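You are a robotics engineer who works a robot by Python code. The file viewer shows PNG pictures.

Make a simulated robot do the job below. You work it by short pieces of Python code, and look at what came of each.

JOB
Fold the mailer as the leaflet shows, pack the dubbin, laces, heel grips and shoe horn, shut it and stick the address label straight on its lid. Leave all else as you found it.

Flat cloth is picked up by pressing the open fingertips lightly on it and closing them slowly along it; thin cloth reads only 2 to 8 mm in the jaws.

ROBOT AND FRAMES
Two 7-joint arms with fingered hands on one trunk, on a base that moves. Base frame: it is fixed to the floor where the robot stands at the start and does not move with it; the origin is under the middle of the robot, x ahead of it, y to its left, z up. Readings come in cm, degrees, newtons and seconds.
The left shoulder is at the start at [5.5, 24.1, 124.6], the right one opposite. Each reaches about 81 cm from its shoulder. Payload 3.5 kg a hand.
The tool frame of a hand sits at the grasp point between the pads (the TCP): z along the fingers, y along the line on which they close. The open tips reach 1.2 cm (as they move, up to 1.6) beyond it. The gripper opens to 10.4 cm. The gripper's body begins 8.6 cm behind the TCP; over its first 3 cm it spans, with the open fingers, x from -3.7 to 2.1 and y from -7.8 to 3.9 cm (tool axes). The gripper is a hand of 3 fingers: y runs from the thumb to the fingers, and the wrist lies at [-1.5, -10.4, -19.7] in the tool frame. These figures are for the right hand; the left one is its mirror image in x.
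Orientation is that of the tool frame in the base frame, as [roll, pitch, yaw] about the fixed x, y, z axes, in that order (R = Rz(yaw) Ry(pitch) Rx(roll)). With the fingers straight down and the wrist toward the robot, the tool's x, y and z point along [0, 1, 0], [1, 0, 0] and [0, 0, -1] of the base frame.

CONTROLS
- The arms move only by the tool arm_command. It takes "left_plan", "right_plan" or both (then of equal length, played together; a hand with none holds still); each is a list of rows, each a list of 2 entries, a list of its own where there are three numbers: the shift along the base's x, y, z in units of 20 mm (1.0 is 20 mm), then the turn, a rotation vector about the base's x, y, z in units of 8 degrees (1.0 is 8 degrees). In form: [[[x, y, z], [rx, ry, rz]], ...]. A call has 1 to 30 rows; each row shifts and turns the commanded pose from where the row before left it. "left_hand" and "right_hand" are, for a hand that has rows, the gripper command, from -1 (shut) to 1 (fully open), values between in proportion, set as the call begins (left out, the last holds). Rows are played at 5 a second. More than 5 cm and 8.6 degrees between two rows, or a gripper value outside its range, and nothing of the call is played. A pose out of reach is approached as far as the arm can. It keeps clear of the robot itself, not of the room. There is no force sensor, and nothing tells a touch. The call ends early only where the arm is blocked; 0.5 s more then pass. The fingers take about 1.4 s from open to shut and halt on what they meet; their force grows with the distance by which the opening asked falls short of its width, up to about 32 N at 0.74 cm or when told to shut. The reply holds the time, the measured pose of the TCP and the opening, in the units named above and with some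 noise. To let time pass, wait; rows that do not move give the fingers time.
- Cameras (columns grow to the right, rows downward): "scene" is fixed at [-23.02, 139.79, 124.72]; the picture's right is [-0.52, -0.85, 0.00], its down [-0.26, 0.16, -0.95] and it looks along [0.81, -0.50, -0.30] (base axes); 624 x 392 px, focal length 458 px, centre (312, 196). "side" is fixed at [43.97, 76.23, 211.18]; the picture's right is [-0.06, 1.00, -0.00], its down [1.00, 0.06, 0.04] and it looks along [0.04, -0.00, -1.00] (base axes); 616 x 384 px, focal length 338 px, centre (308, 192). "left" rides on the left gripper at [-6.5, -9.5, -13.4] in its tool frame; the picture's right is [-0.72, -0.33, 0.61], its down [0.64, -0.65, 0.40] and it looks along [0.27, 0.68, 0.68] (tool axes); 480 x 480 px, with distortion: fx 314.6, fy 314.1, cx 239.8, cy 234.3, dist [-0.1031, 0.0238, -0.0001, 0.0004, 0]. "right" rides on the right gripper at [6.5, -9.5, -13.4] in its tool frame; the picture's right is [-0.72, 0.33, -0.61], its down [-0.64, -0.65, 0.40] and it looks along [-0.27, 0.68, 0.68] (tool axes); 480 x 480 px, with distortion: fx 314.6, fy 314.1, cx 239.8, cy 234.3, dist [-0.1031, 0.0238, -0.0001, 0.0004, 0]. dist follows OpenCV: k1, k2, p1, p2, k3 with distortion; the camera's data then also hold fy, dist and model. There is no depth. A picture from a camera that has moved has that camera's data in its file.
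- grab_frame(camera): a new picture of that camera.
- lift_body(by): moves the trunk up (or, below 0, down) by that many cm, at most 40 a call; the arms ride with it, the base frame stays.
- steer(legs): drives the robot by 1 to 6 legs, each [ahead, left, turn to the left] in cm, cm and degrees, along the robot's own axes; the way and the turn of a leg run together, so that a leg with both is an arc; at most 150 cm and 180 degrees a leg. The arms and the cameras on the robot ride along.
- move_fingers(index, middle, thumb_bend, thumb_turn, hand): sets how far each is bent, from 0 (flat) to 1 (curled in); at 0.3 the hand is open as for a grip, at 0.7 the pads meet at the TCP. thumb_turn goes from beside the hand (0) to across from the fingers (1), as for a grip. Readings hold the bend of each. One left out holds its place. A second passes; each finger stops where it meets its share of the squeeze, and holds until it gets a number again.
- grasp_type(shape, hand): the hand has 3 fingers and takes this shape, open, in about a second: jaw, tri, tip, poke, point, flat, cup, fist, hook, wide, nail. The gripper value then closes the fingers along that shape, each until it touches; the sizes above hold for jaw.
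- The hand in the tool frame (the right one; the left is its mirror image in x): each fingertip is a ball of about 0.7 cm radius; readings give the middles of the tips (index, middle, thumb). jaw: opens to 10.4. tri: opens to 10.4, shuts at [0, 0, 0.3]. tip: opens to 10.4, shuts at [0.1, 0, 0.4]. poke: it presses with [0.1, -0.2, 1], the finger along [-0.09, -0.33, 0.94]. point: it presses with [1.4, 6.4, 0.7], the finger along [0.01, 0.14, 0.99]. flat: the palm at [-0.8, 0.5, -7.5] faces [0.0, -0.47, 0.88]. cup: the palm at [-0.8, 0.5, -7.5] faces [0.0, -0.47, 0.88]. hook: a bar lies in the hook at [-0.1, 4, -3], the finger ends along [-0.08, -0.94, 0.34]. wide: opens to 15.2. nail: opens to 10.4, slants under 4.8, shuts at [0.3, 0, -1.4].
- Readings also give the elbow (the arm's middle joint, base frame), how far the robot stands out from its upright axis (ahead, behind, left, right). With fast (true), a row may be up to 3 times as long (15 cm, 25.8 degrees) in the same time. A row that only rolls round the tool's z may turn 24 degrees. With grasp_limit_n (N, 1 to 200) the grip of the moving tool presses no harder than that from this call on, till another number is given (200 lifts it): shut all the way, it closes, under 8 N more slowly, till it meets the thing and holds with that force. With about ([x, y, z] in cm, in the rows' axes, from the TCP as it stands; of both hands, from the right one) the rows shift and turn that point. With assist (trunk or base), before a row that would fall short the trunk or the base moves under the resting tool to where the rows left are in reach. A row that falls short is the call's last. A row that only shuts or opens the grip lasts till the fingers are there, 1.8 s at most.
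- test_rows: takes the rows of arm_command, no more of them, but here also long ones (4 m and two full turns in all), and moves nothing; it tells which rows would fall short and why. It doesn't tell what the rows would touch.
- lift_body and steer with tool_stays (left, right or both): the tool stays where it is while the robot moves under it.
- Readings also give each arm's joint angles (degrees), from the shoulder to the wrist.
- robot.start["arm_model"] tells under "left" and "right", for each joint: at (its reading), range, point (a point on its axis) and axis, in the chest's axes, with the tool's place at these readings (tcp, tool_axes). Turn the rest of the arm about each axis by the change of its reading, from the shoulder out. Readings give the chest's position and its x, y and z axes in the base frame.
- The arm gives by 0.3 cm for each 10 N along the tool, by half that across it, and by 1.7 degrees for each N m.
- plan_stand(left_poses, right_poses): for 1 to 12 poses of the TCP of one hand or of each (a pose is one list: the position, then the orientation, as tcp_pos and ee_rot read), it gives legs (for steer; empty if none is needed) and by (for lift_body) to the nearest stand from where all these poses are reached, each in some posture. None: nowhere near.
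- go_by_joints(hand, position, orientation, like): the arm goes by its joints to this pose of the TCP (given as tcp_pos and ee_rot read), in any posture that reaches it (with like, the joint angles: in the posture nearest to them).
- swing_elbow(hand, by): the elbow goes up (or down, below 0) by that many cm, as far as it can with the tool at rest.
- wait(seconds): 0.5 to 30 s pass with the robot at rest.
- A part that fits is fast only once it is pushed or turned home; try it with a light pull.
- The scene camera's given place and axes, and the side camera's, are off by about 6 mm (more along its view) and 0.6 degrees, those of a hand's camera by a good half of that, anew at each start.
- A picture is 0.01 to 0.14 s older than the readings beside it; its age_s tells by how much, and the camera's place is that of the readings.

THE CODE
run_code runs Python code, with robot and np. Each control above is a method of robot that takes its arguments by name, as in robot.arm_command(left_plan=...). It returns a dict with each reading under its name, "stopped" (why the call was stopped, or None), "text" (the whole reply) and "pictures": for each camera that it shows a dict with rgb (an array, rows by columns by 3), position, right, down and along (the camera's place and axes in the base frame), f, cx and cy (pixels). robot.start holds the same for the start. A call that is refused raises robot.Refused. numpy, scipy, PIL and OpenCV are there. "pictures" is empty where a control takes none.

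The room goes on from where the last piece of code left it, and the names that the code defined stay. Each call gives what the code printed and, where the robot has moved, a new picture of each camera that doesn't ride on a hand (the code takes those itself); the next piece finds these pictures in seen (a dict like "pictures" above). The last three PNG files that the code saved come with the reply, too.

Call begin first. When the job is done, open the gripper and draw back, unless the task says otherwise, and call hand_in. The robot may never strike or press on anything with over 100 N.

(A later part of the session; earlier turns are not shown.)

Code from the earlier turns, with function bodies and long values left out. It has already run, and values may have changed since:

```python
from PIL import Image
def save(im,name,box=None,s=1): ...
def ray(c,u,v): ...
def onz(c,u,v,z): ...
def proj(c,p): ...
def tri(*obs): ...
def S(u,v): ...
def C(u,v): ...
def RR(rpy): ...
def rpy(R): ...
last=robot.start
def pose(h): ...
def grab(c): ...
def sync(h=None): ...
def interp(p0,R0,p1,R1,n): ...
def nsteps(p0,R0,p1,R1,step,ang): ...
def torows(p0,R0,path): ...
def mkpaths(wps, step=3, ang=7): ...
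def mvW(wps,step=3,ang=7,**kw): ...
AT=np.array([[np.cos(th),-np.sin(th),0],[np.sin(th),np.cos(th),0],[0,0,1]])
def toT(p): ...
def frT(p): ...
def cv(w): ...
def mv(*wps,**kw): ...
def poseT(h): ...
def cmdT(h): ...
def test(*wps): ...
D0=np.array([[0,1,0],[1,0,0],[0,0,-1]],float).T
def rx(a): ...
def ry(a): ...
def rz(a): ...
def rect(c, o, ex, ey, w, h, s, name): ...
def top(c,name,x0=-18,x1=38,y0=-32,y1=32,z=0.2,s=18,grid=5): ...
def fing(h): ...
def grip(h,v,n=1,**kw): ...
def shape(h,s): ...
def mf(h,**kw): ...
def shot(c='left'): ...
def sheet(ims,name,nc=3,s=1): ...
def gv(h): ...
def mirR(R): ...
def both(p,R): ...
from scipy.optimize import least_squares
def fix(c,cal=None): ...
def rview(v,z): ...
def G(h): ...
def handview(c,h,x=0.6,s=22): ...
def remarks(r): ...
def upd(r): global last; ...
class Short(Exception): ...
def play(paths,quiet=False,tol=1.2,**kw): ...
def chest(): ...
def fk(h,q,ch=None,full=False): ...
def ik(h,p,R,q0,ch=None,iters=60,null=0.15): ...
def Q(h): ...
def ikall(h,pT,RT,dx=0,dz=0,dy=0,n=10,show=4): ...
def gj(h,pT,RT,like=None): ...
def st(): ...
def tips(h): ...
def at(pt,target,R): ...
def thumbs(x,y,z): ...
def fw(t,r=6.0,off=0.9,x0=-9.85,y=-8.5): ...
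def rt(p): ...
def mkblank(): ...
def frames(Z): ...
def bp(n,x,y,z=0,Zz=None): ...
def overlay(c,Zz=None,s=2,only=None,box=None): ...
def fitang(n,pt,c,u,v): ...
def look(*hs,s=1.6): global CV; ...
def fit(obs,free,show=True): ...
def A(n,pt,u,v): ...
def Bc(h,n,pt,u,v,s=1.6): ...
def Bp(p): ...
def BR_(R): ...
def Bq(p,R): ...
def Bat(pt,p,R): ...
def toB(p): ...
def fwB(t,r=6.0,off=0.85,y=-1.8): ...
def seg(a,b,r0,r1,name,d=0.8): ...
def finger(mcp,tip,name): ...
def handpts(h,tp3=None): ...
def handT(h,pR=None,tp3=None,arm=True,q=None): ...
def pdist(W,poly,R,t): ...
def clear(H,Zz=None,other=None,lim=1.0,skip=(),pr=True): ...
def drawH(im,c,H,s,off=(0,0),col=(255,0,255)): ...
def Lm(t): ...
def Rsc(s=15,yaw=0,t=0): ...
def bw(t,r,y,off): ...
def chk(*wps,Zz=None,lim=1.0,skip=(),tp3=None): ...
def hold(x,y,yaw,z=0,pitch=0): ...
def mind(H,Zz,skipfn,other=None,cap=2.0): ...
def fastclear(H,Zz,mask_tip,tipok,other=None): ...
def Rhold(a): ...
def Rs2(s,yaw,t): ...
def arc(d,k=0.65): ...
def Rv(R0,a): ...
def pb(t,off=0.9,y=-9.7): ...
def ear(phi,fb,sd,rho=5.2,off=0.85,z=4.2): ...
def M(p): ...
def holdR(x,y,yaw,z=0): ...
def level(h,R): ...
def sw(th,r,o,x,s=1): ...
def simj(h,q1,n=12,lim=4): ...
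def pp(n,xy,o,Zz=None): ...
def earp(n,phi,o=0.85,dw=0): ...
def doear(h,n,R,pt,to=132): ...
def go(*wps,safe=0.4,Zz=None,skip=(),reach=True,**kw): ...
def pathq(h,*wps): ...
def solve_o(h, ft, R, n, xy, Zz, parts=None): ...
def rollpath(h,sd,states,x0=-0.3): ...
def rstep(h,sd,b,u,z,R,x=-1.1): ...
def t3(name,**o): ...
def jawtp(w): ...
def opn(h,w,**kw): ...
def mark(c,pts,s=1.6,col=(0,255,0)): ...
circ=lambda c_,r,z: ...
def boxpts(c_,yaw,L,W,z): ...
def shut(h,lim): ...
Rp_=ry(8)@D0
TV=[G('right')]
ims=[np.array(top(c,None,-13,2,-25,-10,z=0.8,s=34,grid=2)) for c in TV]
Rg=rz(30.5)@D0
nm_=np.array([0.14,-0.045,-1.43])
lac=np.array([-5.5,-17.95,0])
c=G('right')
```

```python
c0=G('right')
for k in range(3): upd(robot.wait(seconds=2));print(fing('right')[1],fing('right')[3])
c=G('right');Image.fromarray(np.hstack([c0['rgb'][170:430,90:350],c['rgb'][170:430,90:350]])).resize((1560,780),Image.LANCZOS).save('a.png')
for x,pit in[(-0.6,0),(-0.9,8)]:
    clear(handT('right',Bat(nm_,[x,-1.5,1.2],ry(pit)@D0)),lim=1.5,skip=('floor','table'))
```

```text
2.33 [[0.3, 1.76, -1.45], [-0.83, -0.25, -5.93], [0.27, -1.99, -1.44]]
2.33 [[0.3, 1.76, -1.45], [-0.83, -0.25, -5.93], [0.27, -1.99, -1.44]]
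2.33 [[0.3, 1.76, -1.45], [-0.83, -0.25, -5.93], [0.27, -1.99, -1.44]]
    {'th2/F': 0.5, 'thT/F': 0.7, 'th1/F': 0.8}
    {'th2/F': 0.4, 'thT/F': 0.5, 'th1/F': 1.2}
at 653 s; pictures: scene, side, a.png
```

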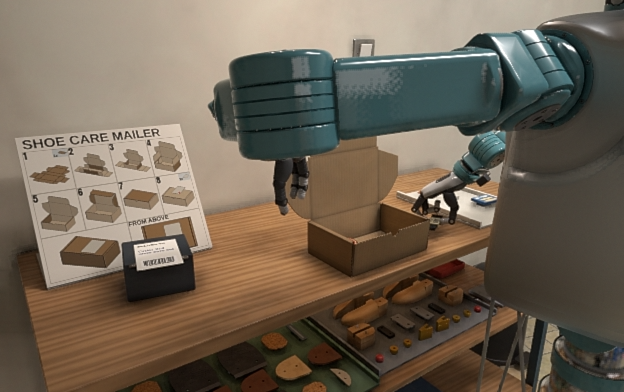

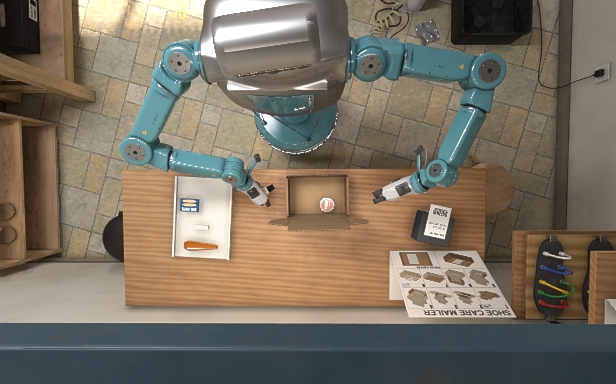

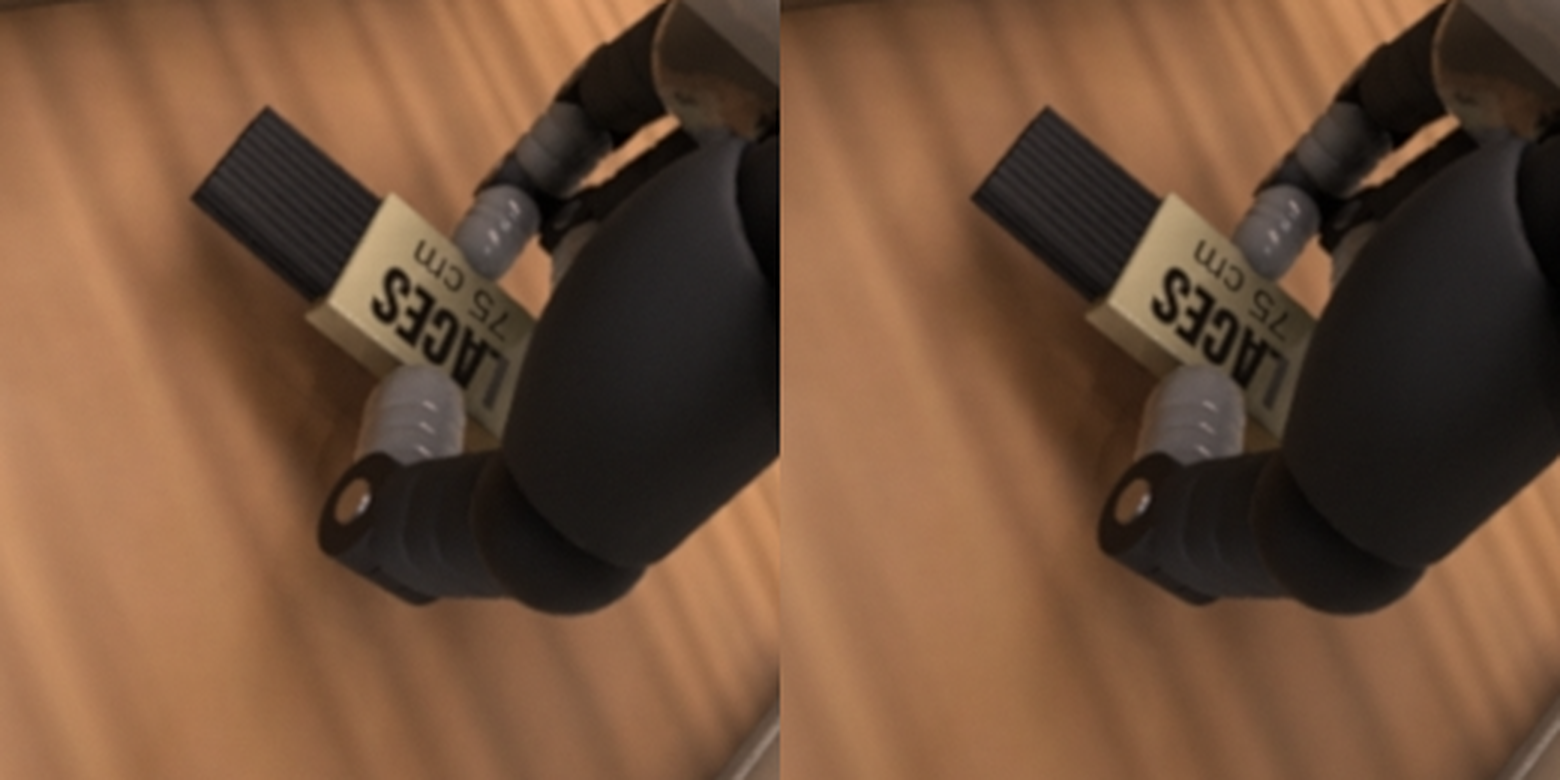

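```python
Rp_=rz(2)@D0
go({'right':at(nm_,lac+[0,0,10.2],Rg)},step=1.2);print(fing('right')[1])
go({'right':Bat(nm_,[-0.2,-3.2,10.2],Rp_)},step=1.5,ang=3,safe=0.2);print(fing('right')[1])
go({'right':Bat(nm_,[-0.2,-3.1,2.2],Rp_)},step=1.2,safe=0.2);print(fing('right')[1])
look('left','right')
```

```text
right at [ -5.49 -18.1    8.8 ] err [-0.1  -0.05  0.03] ang 0.3 w 2.33 t 655.0
2.33
right at [-4.35 -0.84  8.69] err [ 0.05 -0.   -0.08] ang 0.3 w 2.32 t 657.9
2.32
right at [-4.45 -0.91  0.89] err [-0.05 -0.17  0.12] ang 0.1 w 2.35 t 659.8
2.35
at 660 s; pictures: scene, side, a.png, b.png
```

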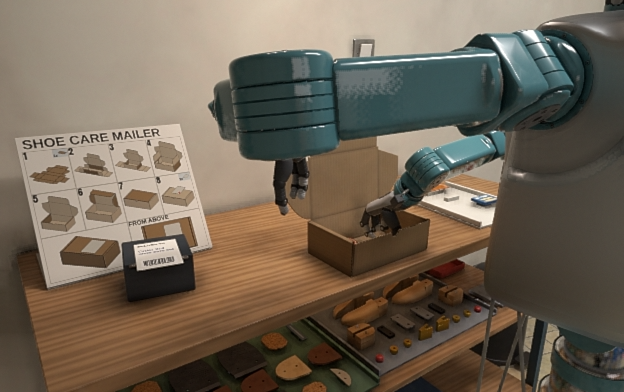

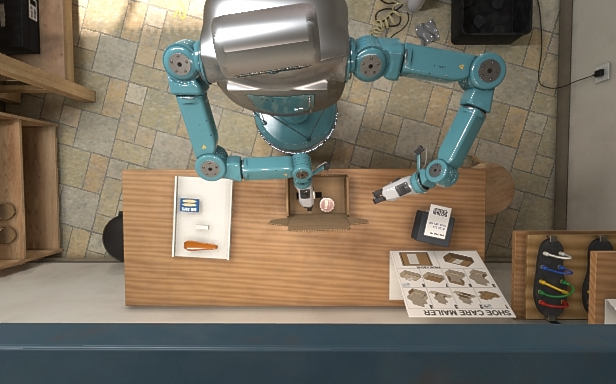

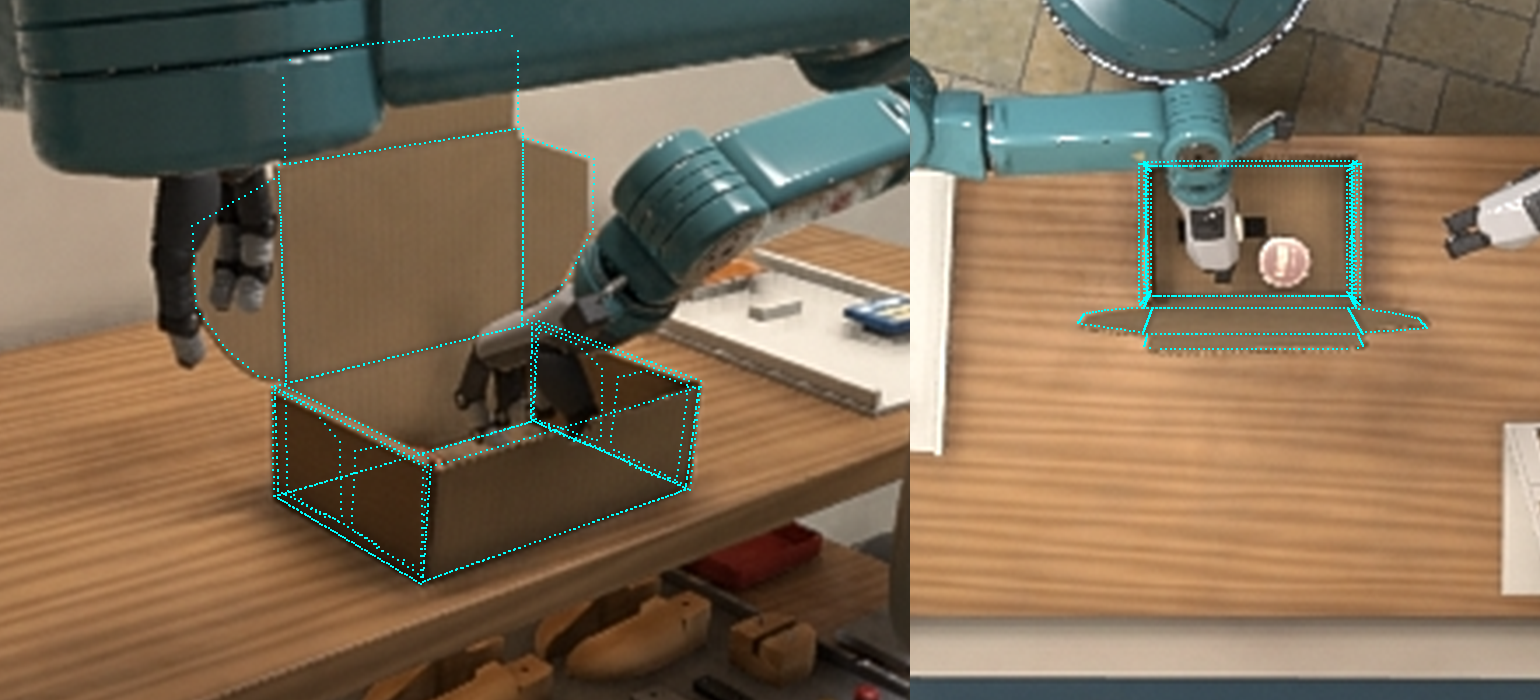

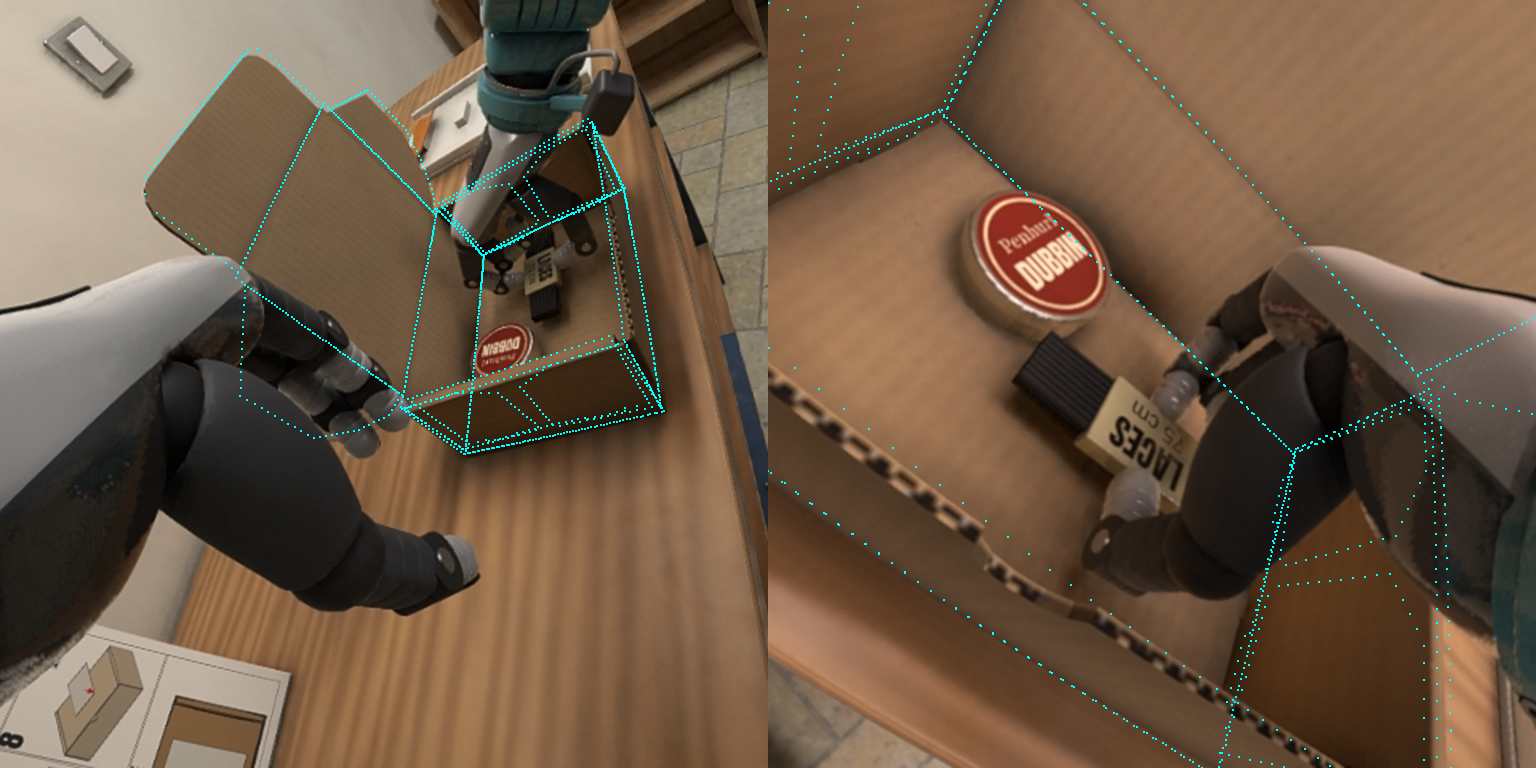

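```python
mv({'right':Bat(nm_,[-0.2,-3.1,1.1],Rp_)},step=0.6)
opn('right',3.7);upd(robot.wait(seconds=1.0));print(fing('right'))
mv({'right':Bat(nm_,[0,-3.1,3],Rp_)},step=0.8)
go({'right':Bat(nm_,[0.2,-3.1,10.5],Rp_)},safe=0.0)
Rk_=rz(72)@D0
go({'right':Bq([0.5,-3,10.5],Rk_)})
shape('right','poke');upd(robot.wait(seconds=0.6));print(fing('right'))
pk=np.array(last['right_fingertips'][0])
chk({'right':Bat(pk,[2.5,-3.1,8],Rk_)},{'right':Bat(pk,[2.5,-3.1,1.15],Rk_)},{'right':Bat(pk,[-1.7,-3.1,1.15],Rk_)},lim=1.5)
look('left','right')
```

```text
right at [-4.44 -0.89 -0.31] err [-0.04 -0.16  0.02] ang 0.2 w 2.35 t 660.5
('nail', 3.6, [0.67, 0.93, 0.46, 1.0], [[0.22, 2.5, -1.43], [-0.85, -0.36, -4.76], [0.21, -2.61, -1.5]])
right at [-4.09 -0.78  1.47] err [ 0.11 -0.05 -0.1 ] ang 0.1 w 3.6 t 663.9
right at [-3.93 -0.92  9.05] err [ 0.07 -0.18 -0.02] ang 0.1 w 3.6 t 664.8
right at [-3.74 -0.53 10.4 ] err [ 0.01 -0.03 -0.1 ] ang 0.2 w 3.6 t 667.2
('poke', 0.0, [0.71, 0.93, 1.0, 1.0], [[0.32, -0.18, 0.31], [-0.85, -0.37, -4.67], [0.58, -0.3, -4.06]])
chk n 7 {'r:idxT/floor': (0.2, 4), 'r:idxT/table': (0.4, 4), 'r:palm/lid': (1.1, 4), 'r:mid1/lid': (1.3, 4), 'r:mid1/B': (1.4, 4)} margin {'right': 35} err {'right': np.float64(0.0)}
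at 669 s; pictures: scene, side, a.png, b.png
```

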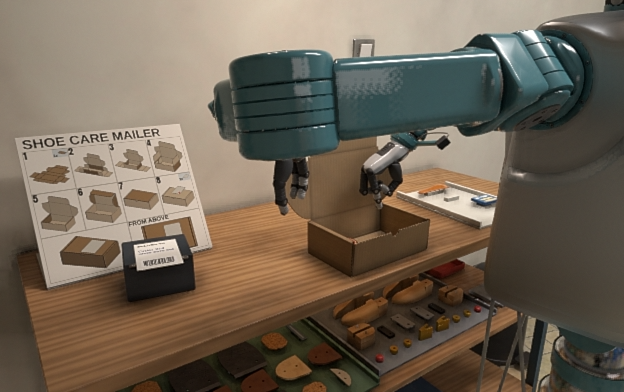

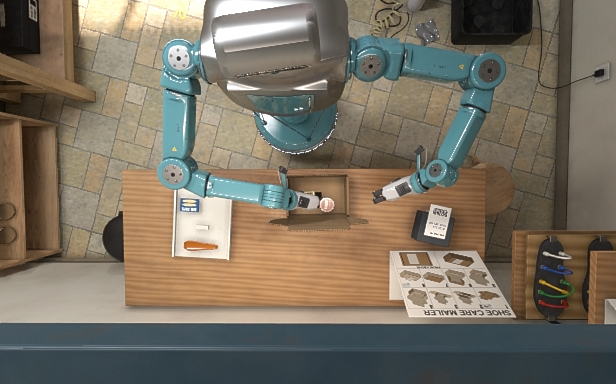

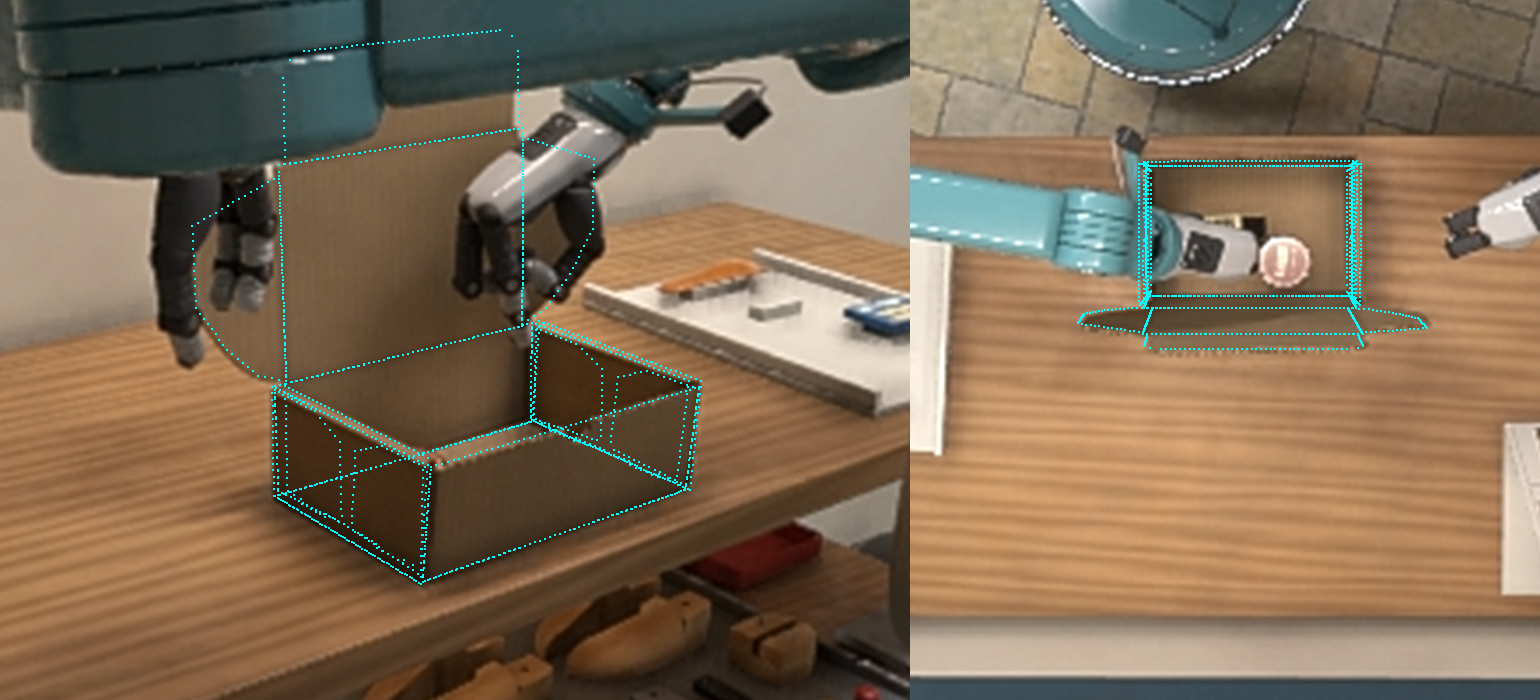

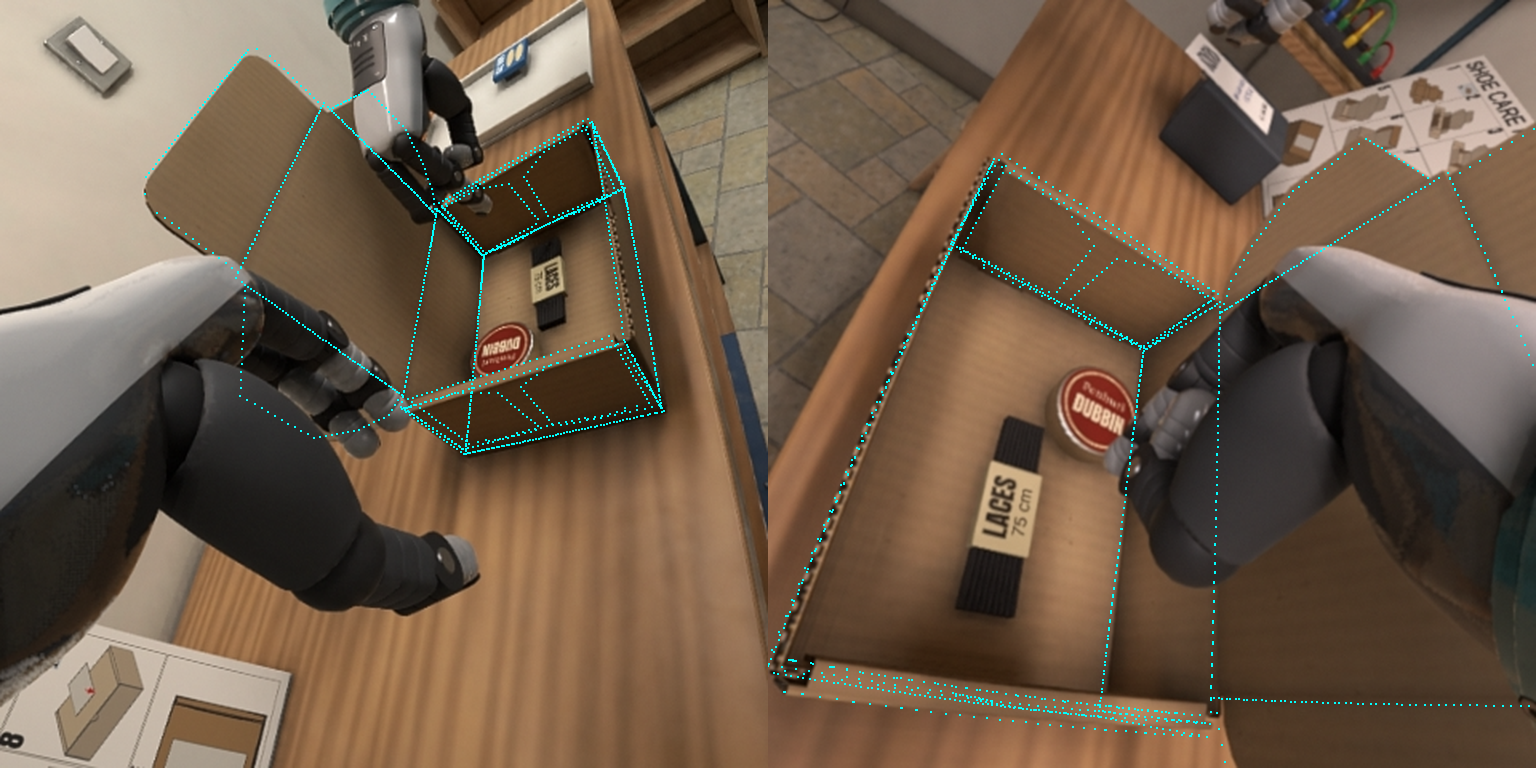

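```python
mv({'right':Bat(pk,[2.3,-3.1,8],Rk_)},{'right':Bat(pk,[2.3,-3.1,2],Rk_)},step=2)
mv({'right':Bat(pk,[2.3,-3.1,1.25],Rk_)},{'right':Bat(pk,[-1.5,-3.1,1.25],Rk_)},{'right':Bat(pk,[-0.7,-3.1,1.5],Rk_)},step=0.7)
go({'right':Bat(pk,[0.5,-3.1,10],Rk_)},safe=0.1)
look('left','right')
go({'right':([-3,-30,11],rz(35)@D0)})
shape('right','jaw');opn('right',7.2,grasp_limit_n=200)
hg=np.array([-0.85,-45.95,2.6]);Rg=rz(-3.5)@D0
go({'right':(hg+[0,0,8],Rg)},{'right':(hg+[0,0,3.6],Rg)});st();print(fing('right'))
c=G('right')
Image.fromarray(mark(c,np.vstack([boxpts(hg,-3.5,5.15,6.85,2.7),boxpts(hg,-3.5,5.15,6.85,1.5)]),s=2.2)).save('c.png')
```

```text
right at [-1.62 -0.56  2.14] err [-0.03 -0.03 -0.17] ang 0.2 w 0.0 t 670.9
right at [-4.62 -0.81  1.76] err [-0.03 -0.29 -0.05] ang 0.0 w 0.0 t 673.2
right at [-3.5  -0.64 10.29] err [-0.11 -0.11 -0.02] ang 0.1 w 0.0 t 674.2
right at [ -3.02 -30.01  11.01] err [-0.02 -0.01  0.01] ang 0.3 w 0.0 t 676.7
right at [ -0.92 -46.08   6.13] err [-0.07 -0.13 -0.07] ang 0.3 w 7.22 t 681.0
base [6.96, 64.98, 3.3] chest [-44.19  -8.55  39.56] [-31.1, 44.3]
left [-6.66 24.49 17.09] [ 57.3  87.8 -58.4 111.9 121.2 -48.7 -51.8] elbow [-38.47  45.24  38.18]
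right [ -0.92 -46.08   6.13] [ 74.5  77.1 -91.3 113.6  42.3 -47.3  60.5] elbow [-33.33 -61.77  35.45]
('jaw', 7.22, [0.42, 0.42, 0.43, 0.99], [[0.6, 4.42, 0.41], [-1.05, 4.3, 0.47], [-0.07, -4.4, 0.33]])
at 681 s; pictures: scene, side, a.png, b.png, c.png
```

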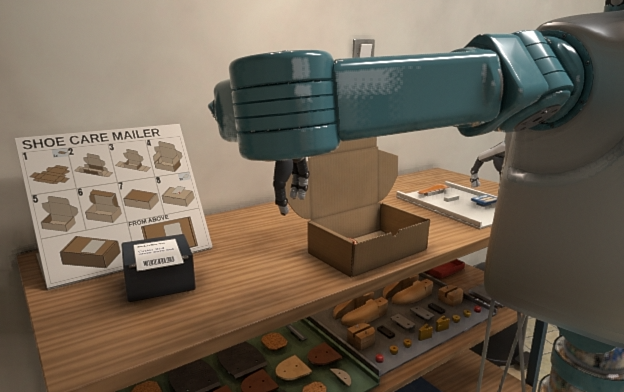

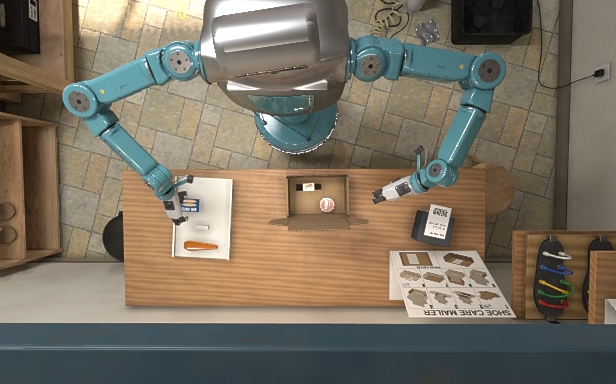

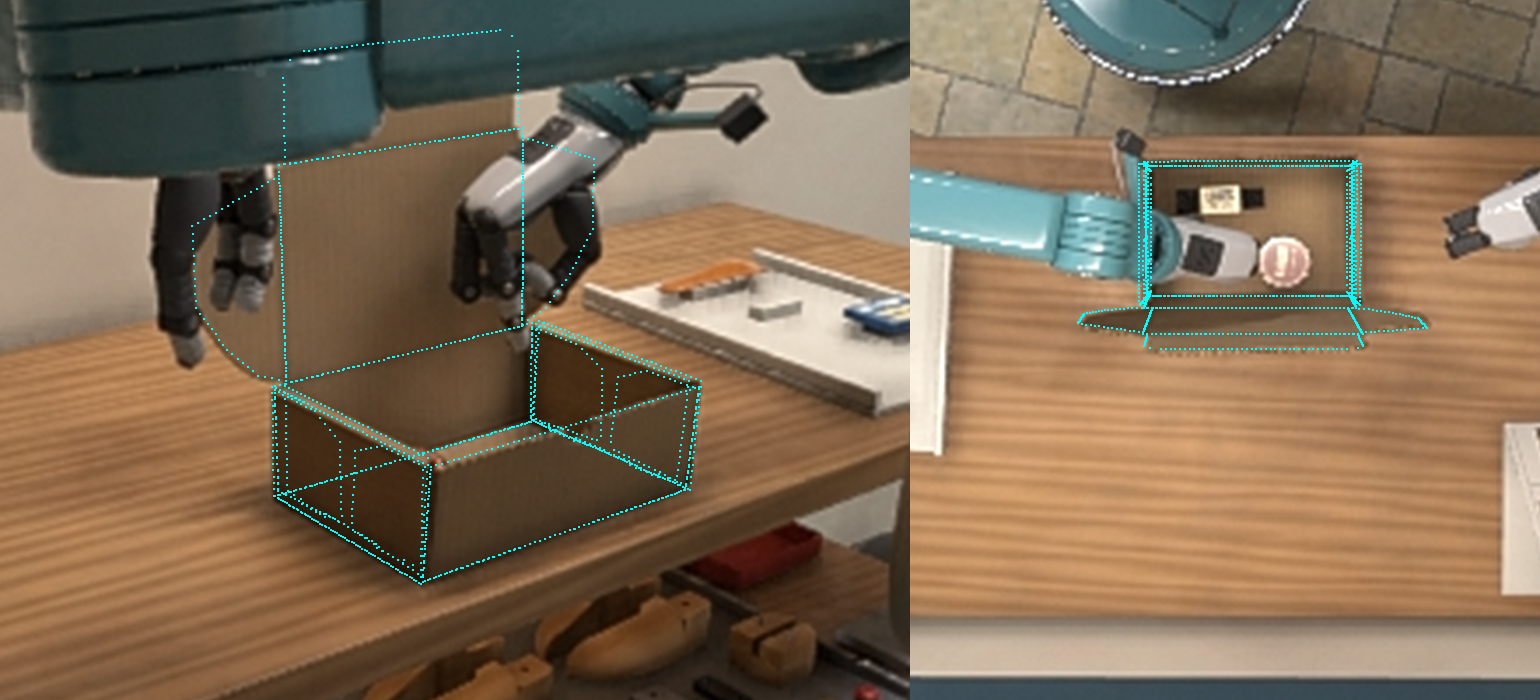

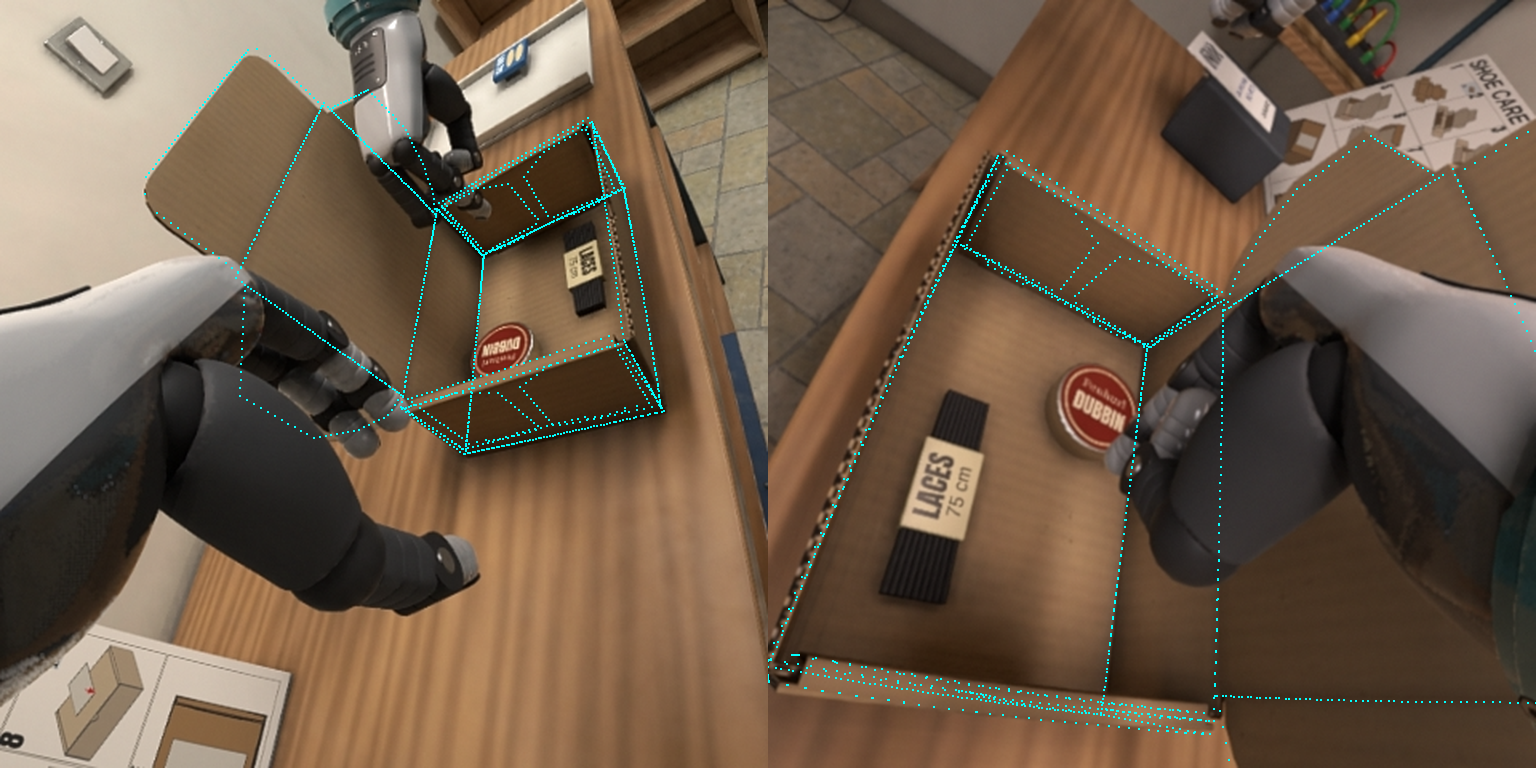

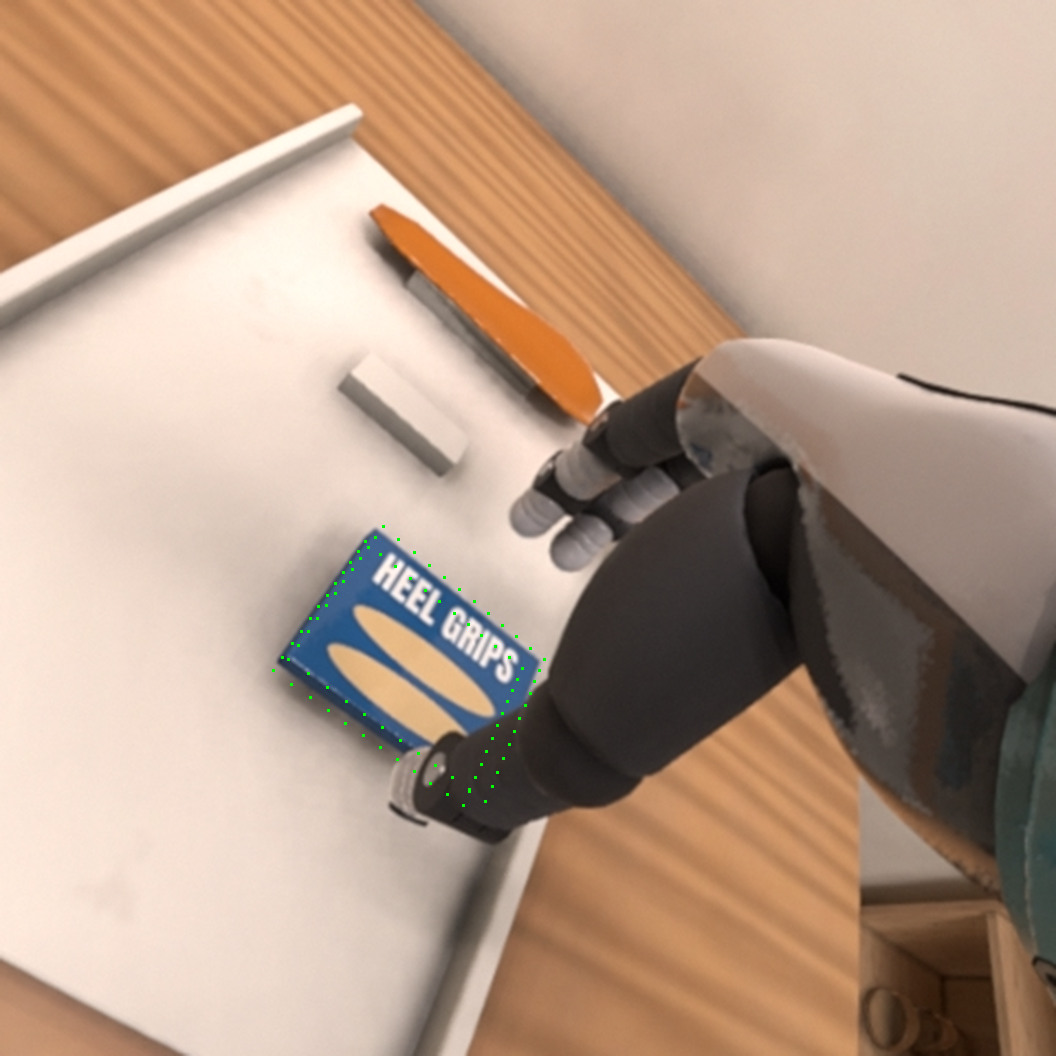

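```python
hg=np.array([-0.95,-45.7,2.35])
mv({'right':(hg,Rg)},step=1.2)
shut('right',10)
mv({'right':(hg+[0,0,2],Rg)},step=0.7)
c0=G('right')
for k in range(2): upd(robot.wait(seconds=2));print(fing('right')[1],fing('right')[3])
c=G('right');Image.fromarray(np.hstack([c0['rgb'][170:430,70:330],c['rgb'][170:430,70:330]])).resize((1560,780),Image.LANCZOS).save('a.png')
```

```text
right at [ -0.89 -46.     2.23] err [ 0.06 -0.3  -0.12] ang 0.4 w 7.22 t 682.4
shut ('jaw', 2.25, [0.62, 0.61, 0.61, 1.0], [[0.43, 1.74, 0.35], [-1.11, 1.77, 0.49], [0.1, -1.61, 0.25]])
right at [ -0.88 -45.78   4.4 ] err [ 0.07 -0.08  0.05] ang 0.4 w 1.54 t 687.0
1.28 [[0.61, 1.01, 0.32], [-1.0, 1.08, 0.42], [0.22, -0.89, 0.05]]
1.28 [[0.61, 1.01, 0.32], [-1.0, 1.08, 0.42], [0.22, -0.89, 0.05]]
at 691 s; pictures: scene, side, a.png
```

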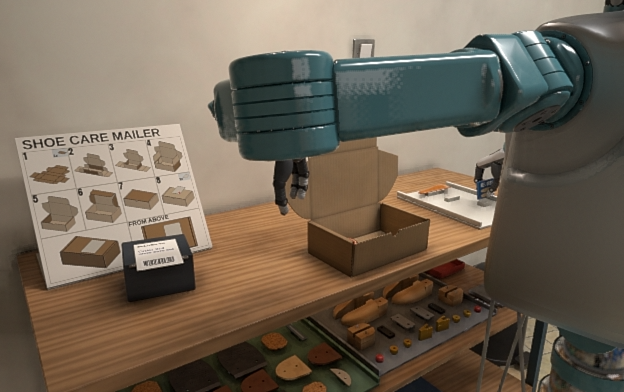

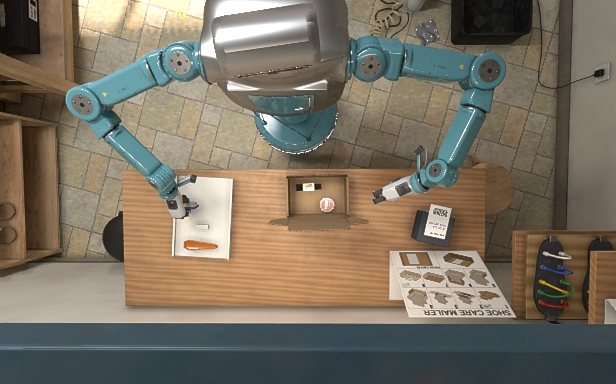

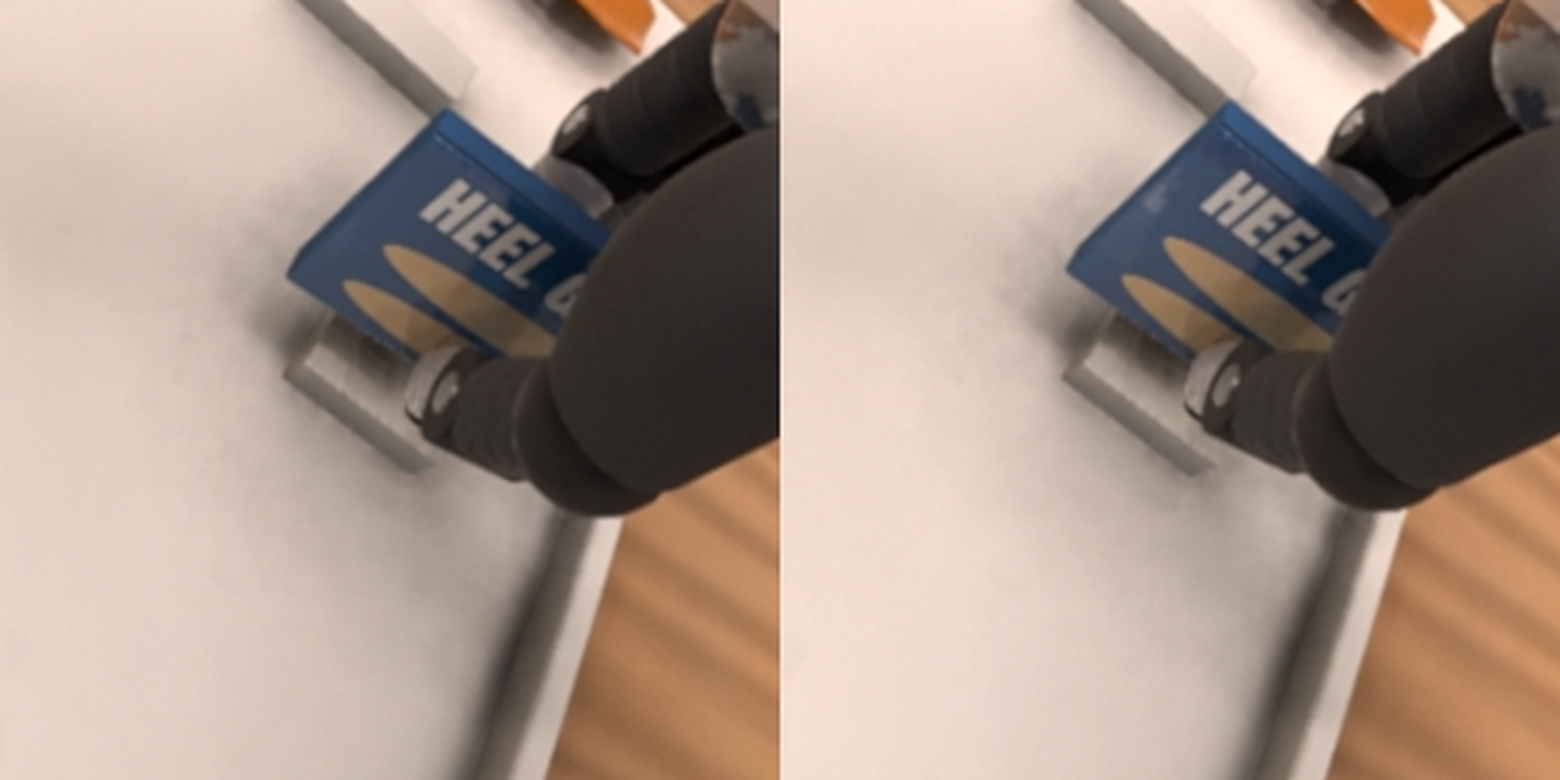

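```python
c=G('right');sc_=G('scene');sd_=G('side');cl=G('left')
p,R=poseT('right')
Image.fromarray(c['rgb'][170:400,90:320]).resize((1150,1150),Image.LANCZOS).save('a.png')
Image.fromarray(np.hstack([np.array(Image.fromarray(sc_['rgb'][150:220,450:520]).resize((700,700),Image.LANCZOS)),np.array(Image.fromarray(sd_['rgb'][175:245,155:225]).resize((700,700),Image.LANCZOS))])).save('b.png')
u=proj(cl,frT(p)[None])[0];print(u)
Image.fromarray(cl['rgb'][max(0,int(u[1])-40):int(u[1])+40,int(u[0])-40:int(u[0])+40]).resize((800,800),Image.LANCZOS).save('c.png')
```

```text
[314.15  28.86]
at 691 s; pictures: a.png, b.png, c.png
```

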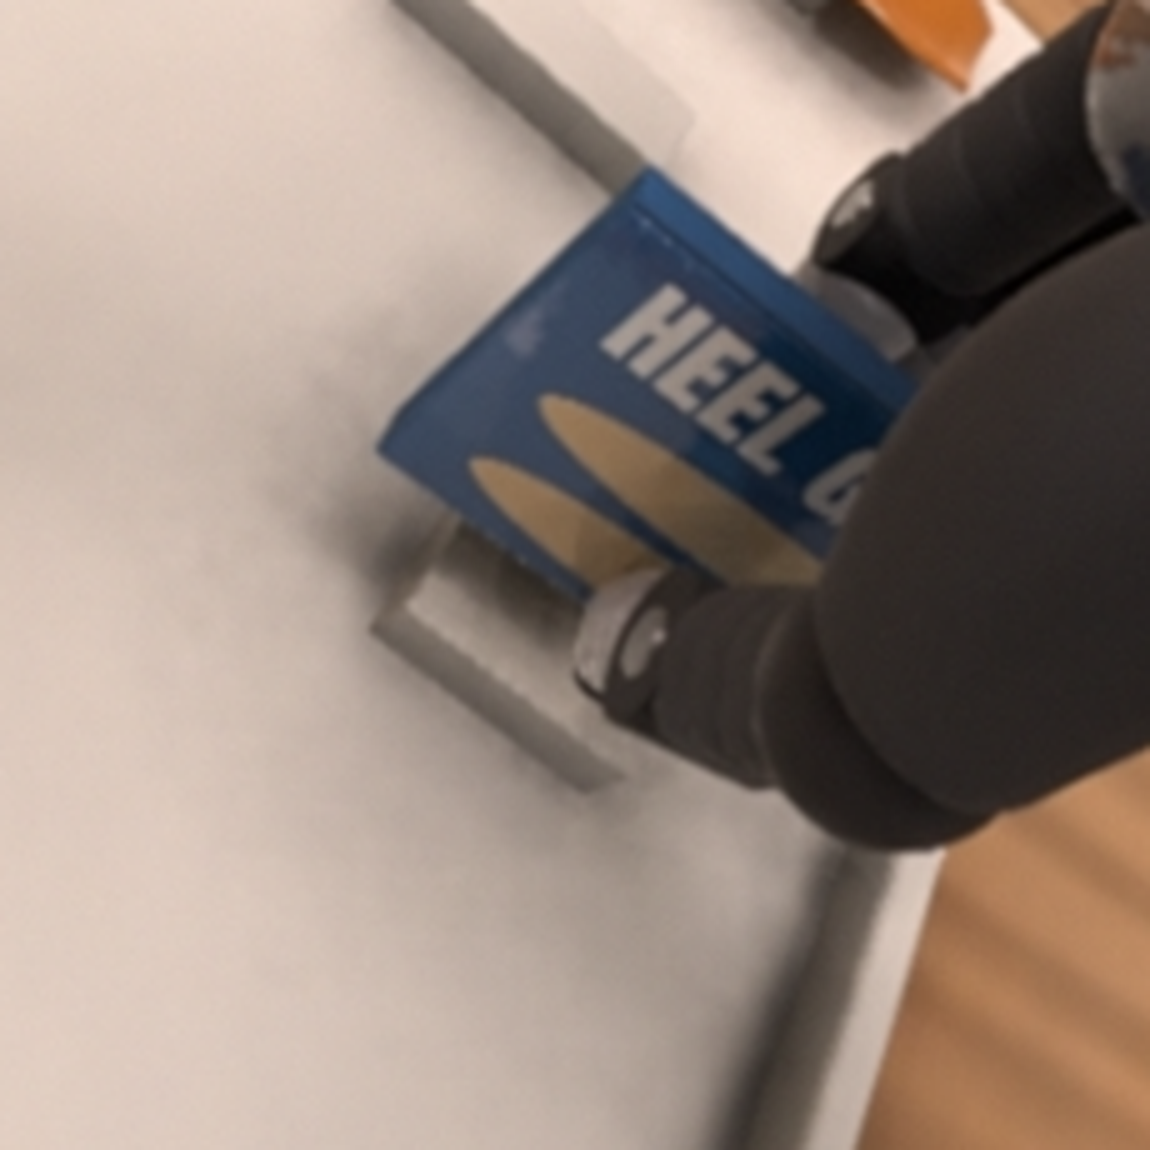

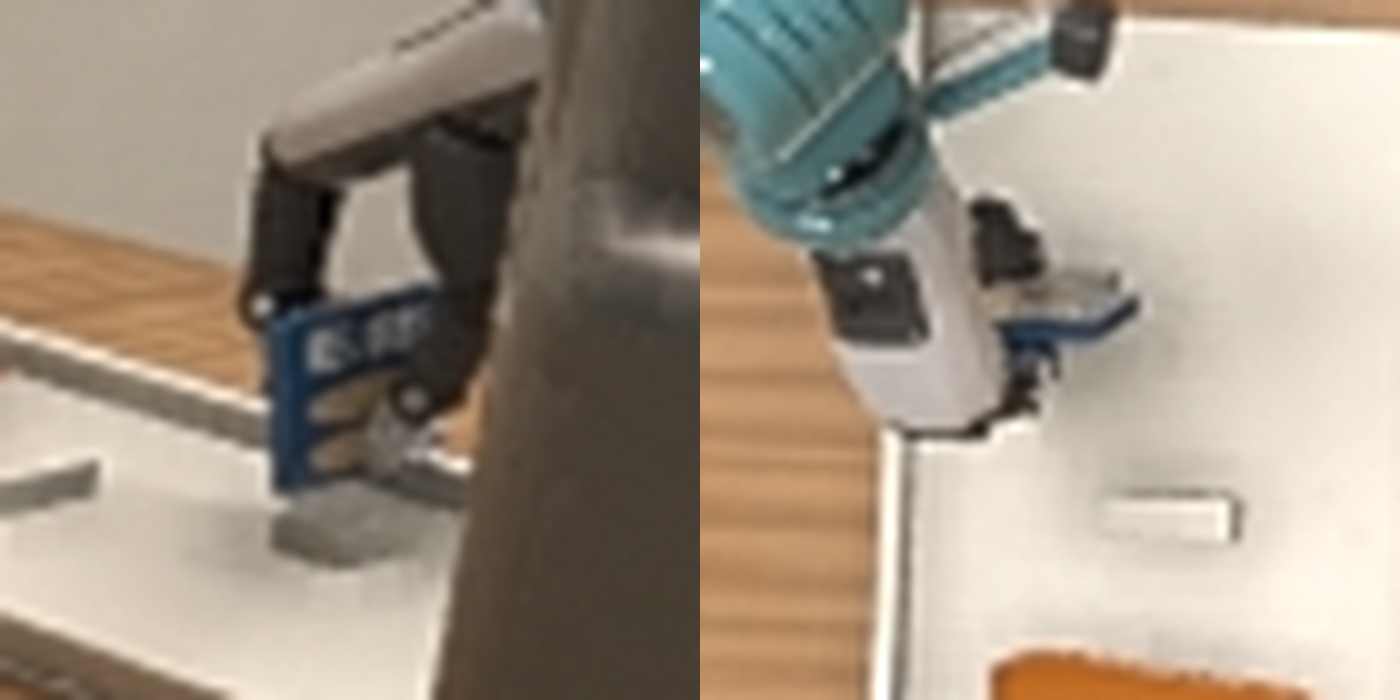

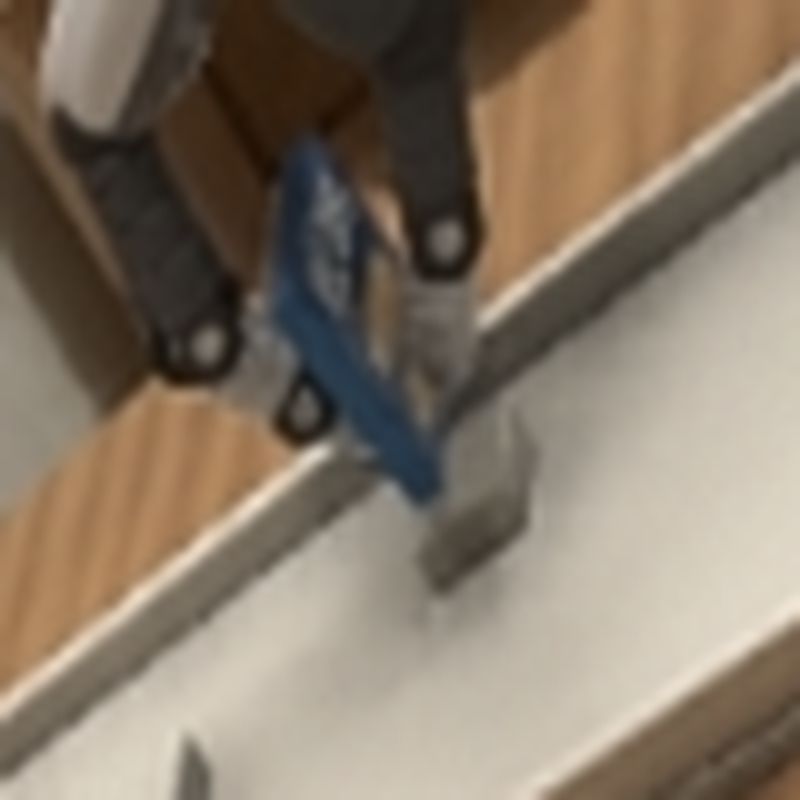

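```python
def tool_ray(h,c,u,v):
    p,R=poseT(h);o,d=ray(c,u,v);return R.T@(toT(o)-p),R.T@(AT.T@d)
o1,d1=tool_ray('right',c,215.9,210.7);o2,d2=tool_ray('right',c,165.1,259.3)
def rs(q):
    a=o1+d1*q[0];b=o2+d2*q[1];return [np.linalg.norm(a-b)-5.05,(a[0]-b[0])*0.7,(a[0]-3.3)*0.3,(b+(a-b)*0.25)[1]+0.3]
so=least_squares(rs,[15,17]);print((o1+d1*so.x[0]).round(2),(o2+d2*so.x[1]).round(2),so.fun.round(2))
Rp_=ry(18)@D0
for w in(1,3.5): clear(handT('right',Bq([-0.3,-4.2,1.9],Rp_),tp3=jawtp(w)),lim=1.5)
o=ikall('right',*Bq([-0.3,-4.2,1.9],Rp_),n=4,show=1)
```

```text
[ 3.74  0.13 -3.48] [ 3.57 -0.42  1.51] [-0.03  0.12  0.13  0.02]
    {'midT/floor': 0.2, 'idxT/floor': 0.2, 'idxT/table': 0.4, 'midT/table': 0.4, 'thT/floor': 1.1, 'mid1/lid': 1.1, 'idx1/lid': 1.1, 'mid1/B': 1.2, 'idx1/B': 1.2, 'palm/lid': 1.3, 'thT/table': 1.3, 'mid2/floor': 1.4, 'idx2/floor': 1.4, 'palm/B': 1.4}
    {'midT/floor': -0.2, 'idxT/floor': -0.2, 'idxT/table': 0.1, 'midT/table': 0.1, 'mid2/floor': 1.0, 'idx2/floor': 1.0, 'mid1/lid': 1.1, 'idx1/lid': 1.1, 'mid1/B': 1.2, 'idx1/B': 1.2, 'idx2/table': 1.2, 'mid2/table': 1.2, 'palm/lid': 1.3, 'palm/B': 1.4, 'thT/floor': 1.5}
   right [ 74.   1. -92.  83.  48. -83.  85.] margin 24 elbow [-14. -30.  27.]
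at 691 s; pictures: none, as the robot has not moved
```

```python
go({'right':(hg+[0,1,8.3],Rg)},step=1.2);print(fing('right')[1])
go({'right':([-3,-22,11],rz(0)@ry(5)@D0)},{'right':Bq([-0.5,-4.3,10.6],ry(12)@D0)},step=1.8,ang=3);print(fing('right')[1])
go({'right':Bq([-0.4,-4.3,6],Rp_)},{'right':Bq([-0.3,-4.3,2.05],Rp_)},step=1.1,ang=3,safe=0.1);print(fing('right')[1])
look('left','right')
```

```text
right at [ -0.97 -44.75  10.84] err [-0.02 -0.05  0.19] ang 0.3 w 0.96 t 692.5
0.96
right at [-4.75 -1.9  10.42] err [ 0.   -0.1  -0.18] ang 0.2 w 0.74 t 698.0
0.74
right at [-4.59 -1.97  1.93] err [-0.04 -0.17 -0.12] ang 0.5 w 0.83 t 700.2
0.83
at 700 s; pictures: scene, side, a.png, b.png
```

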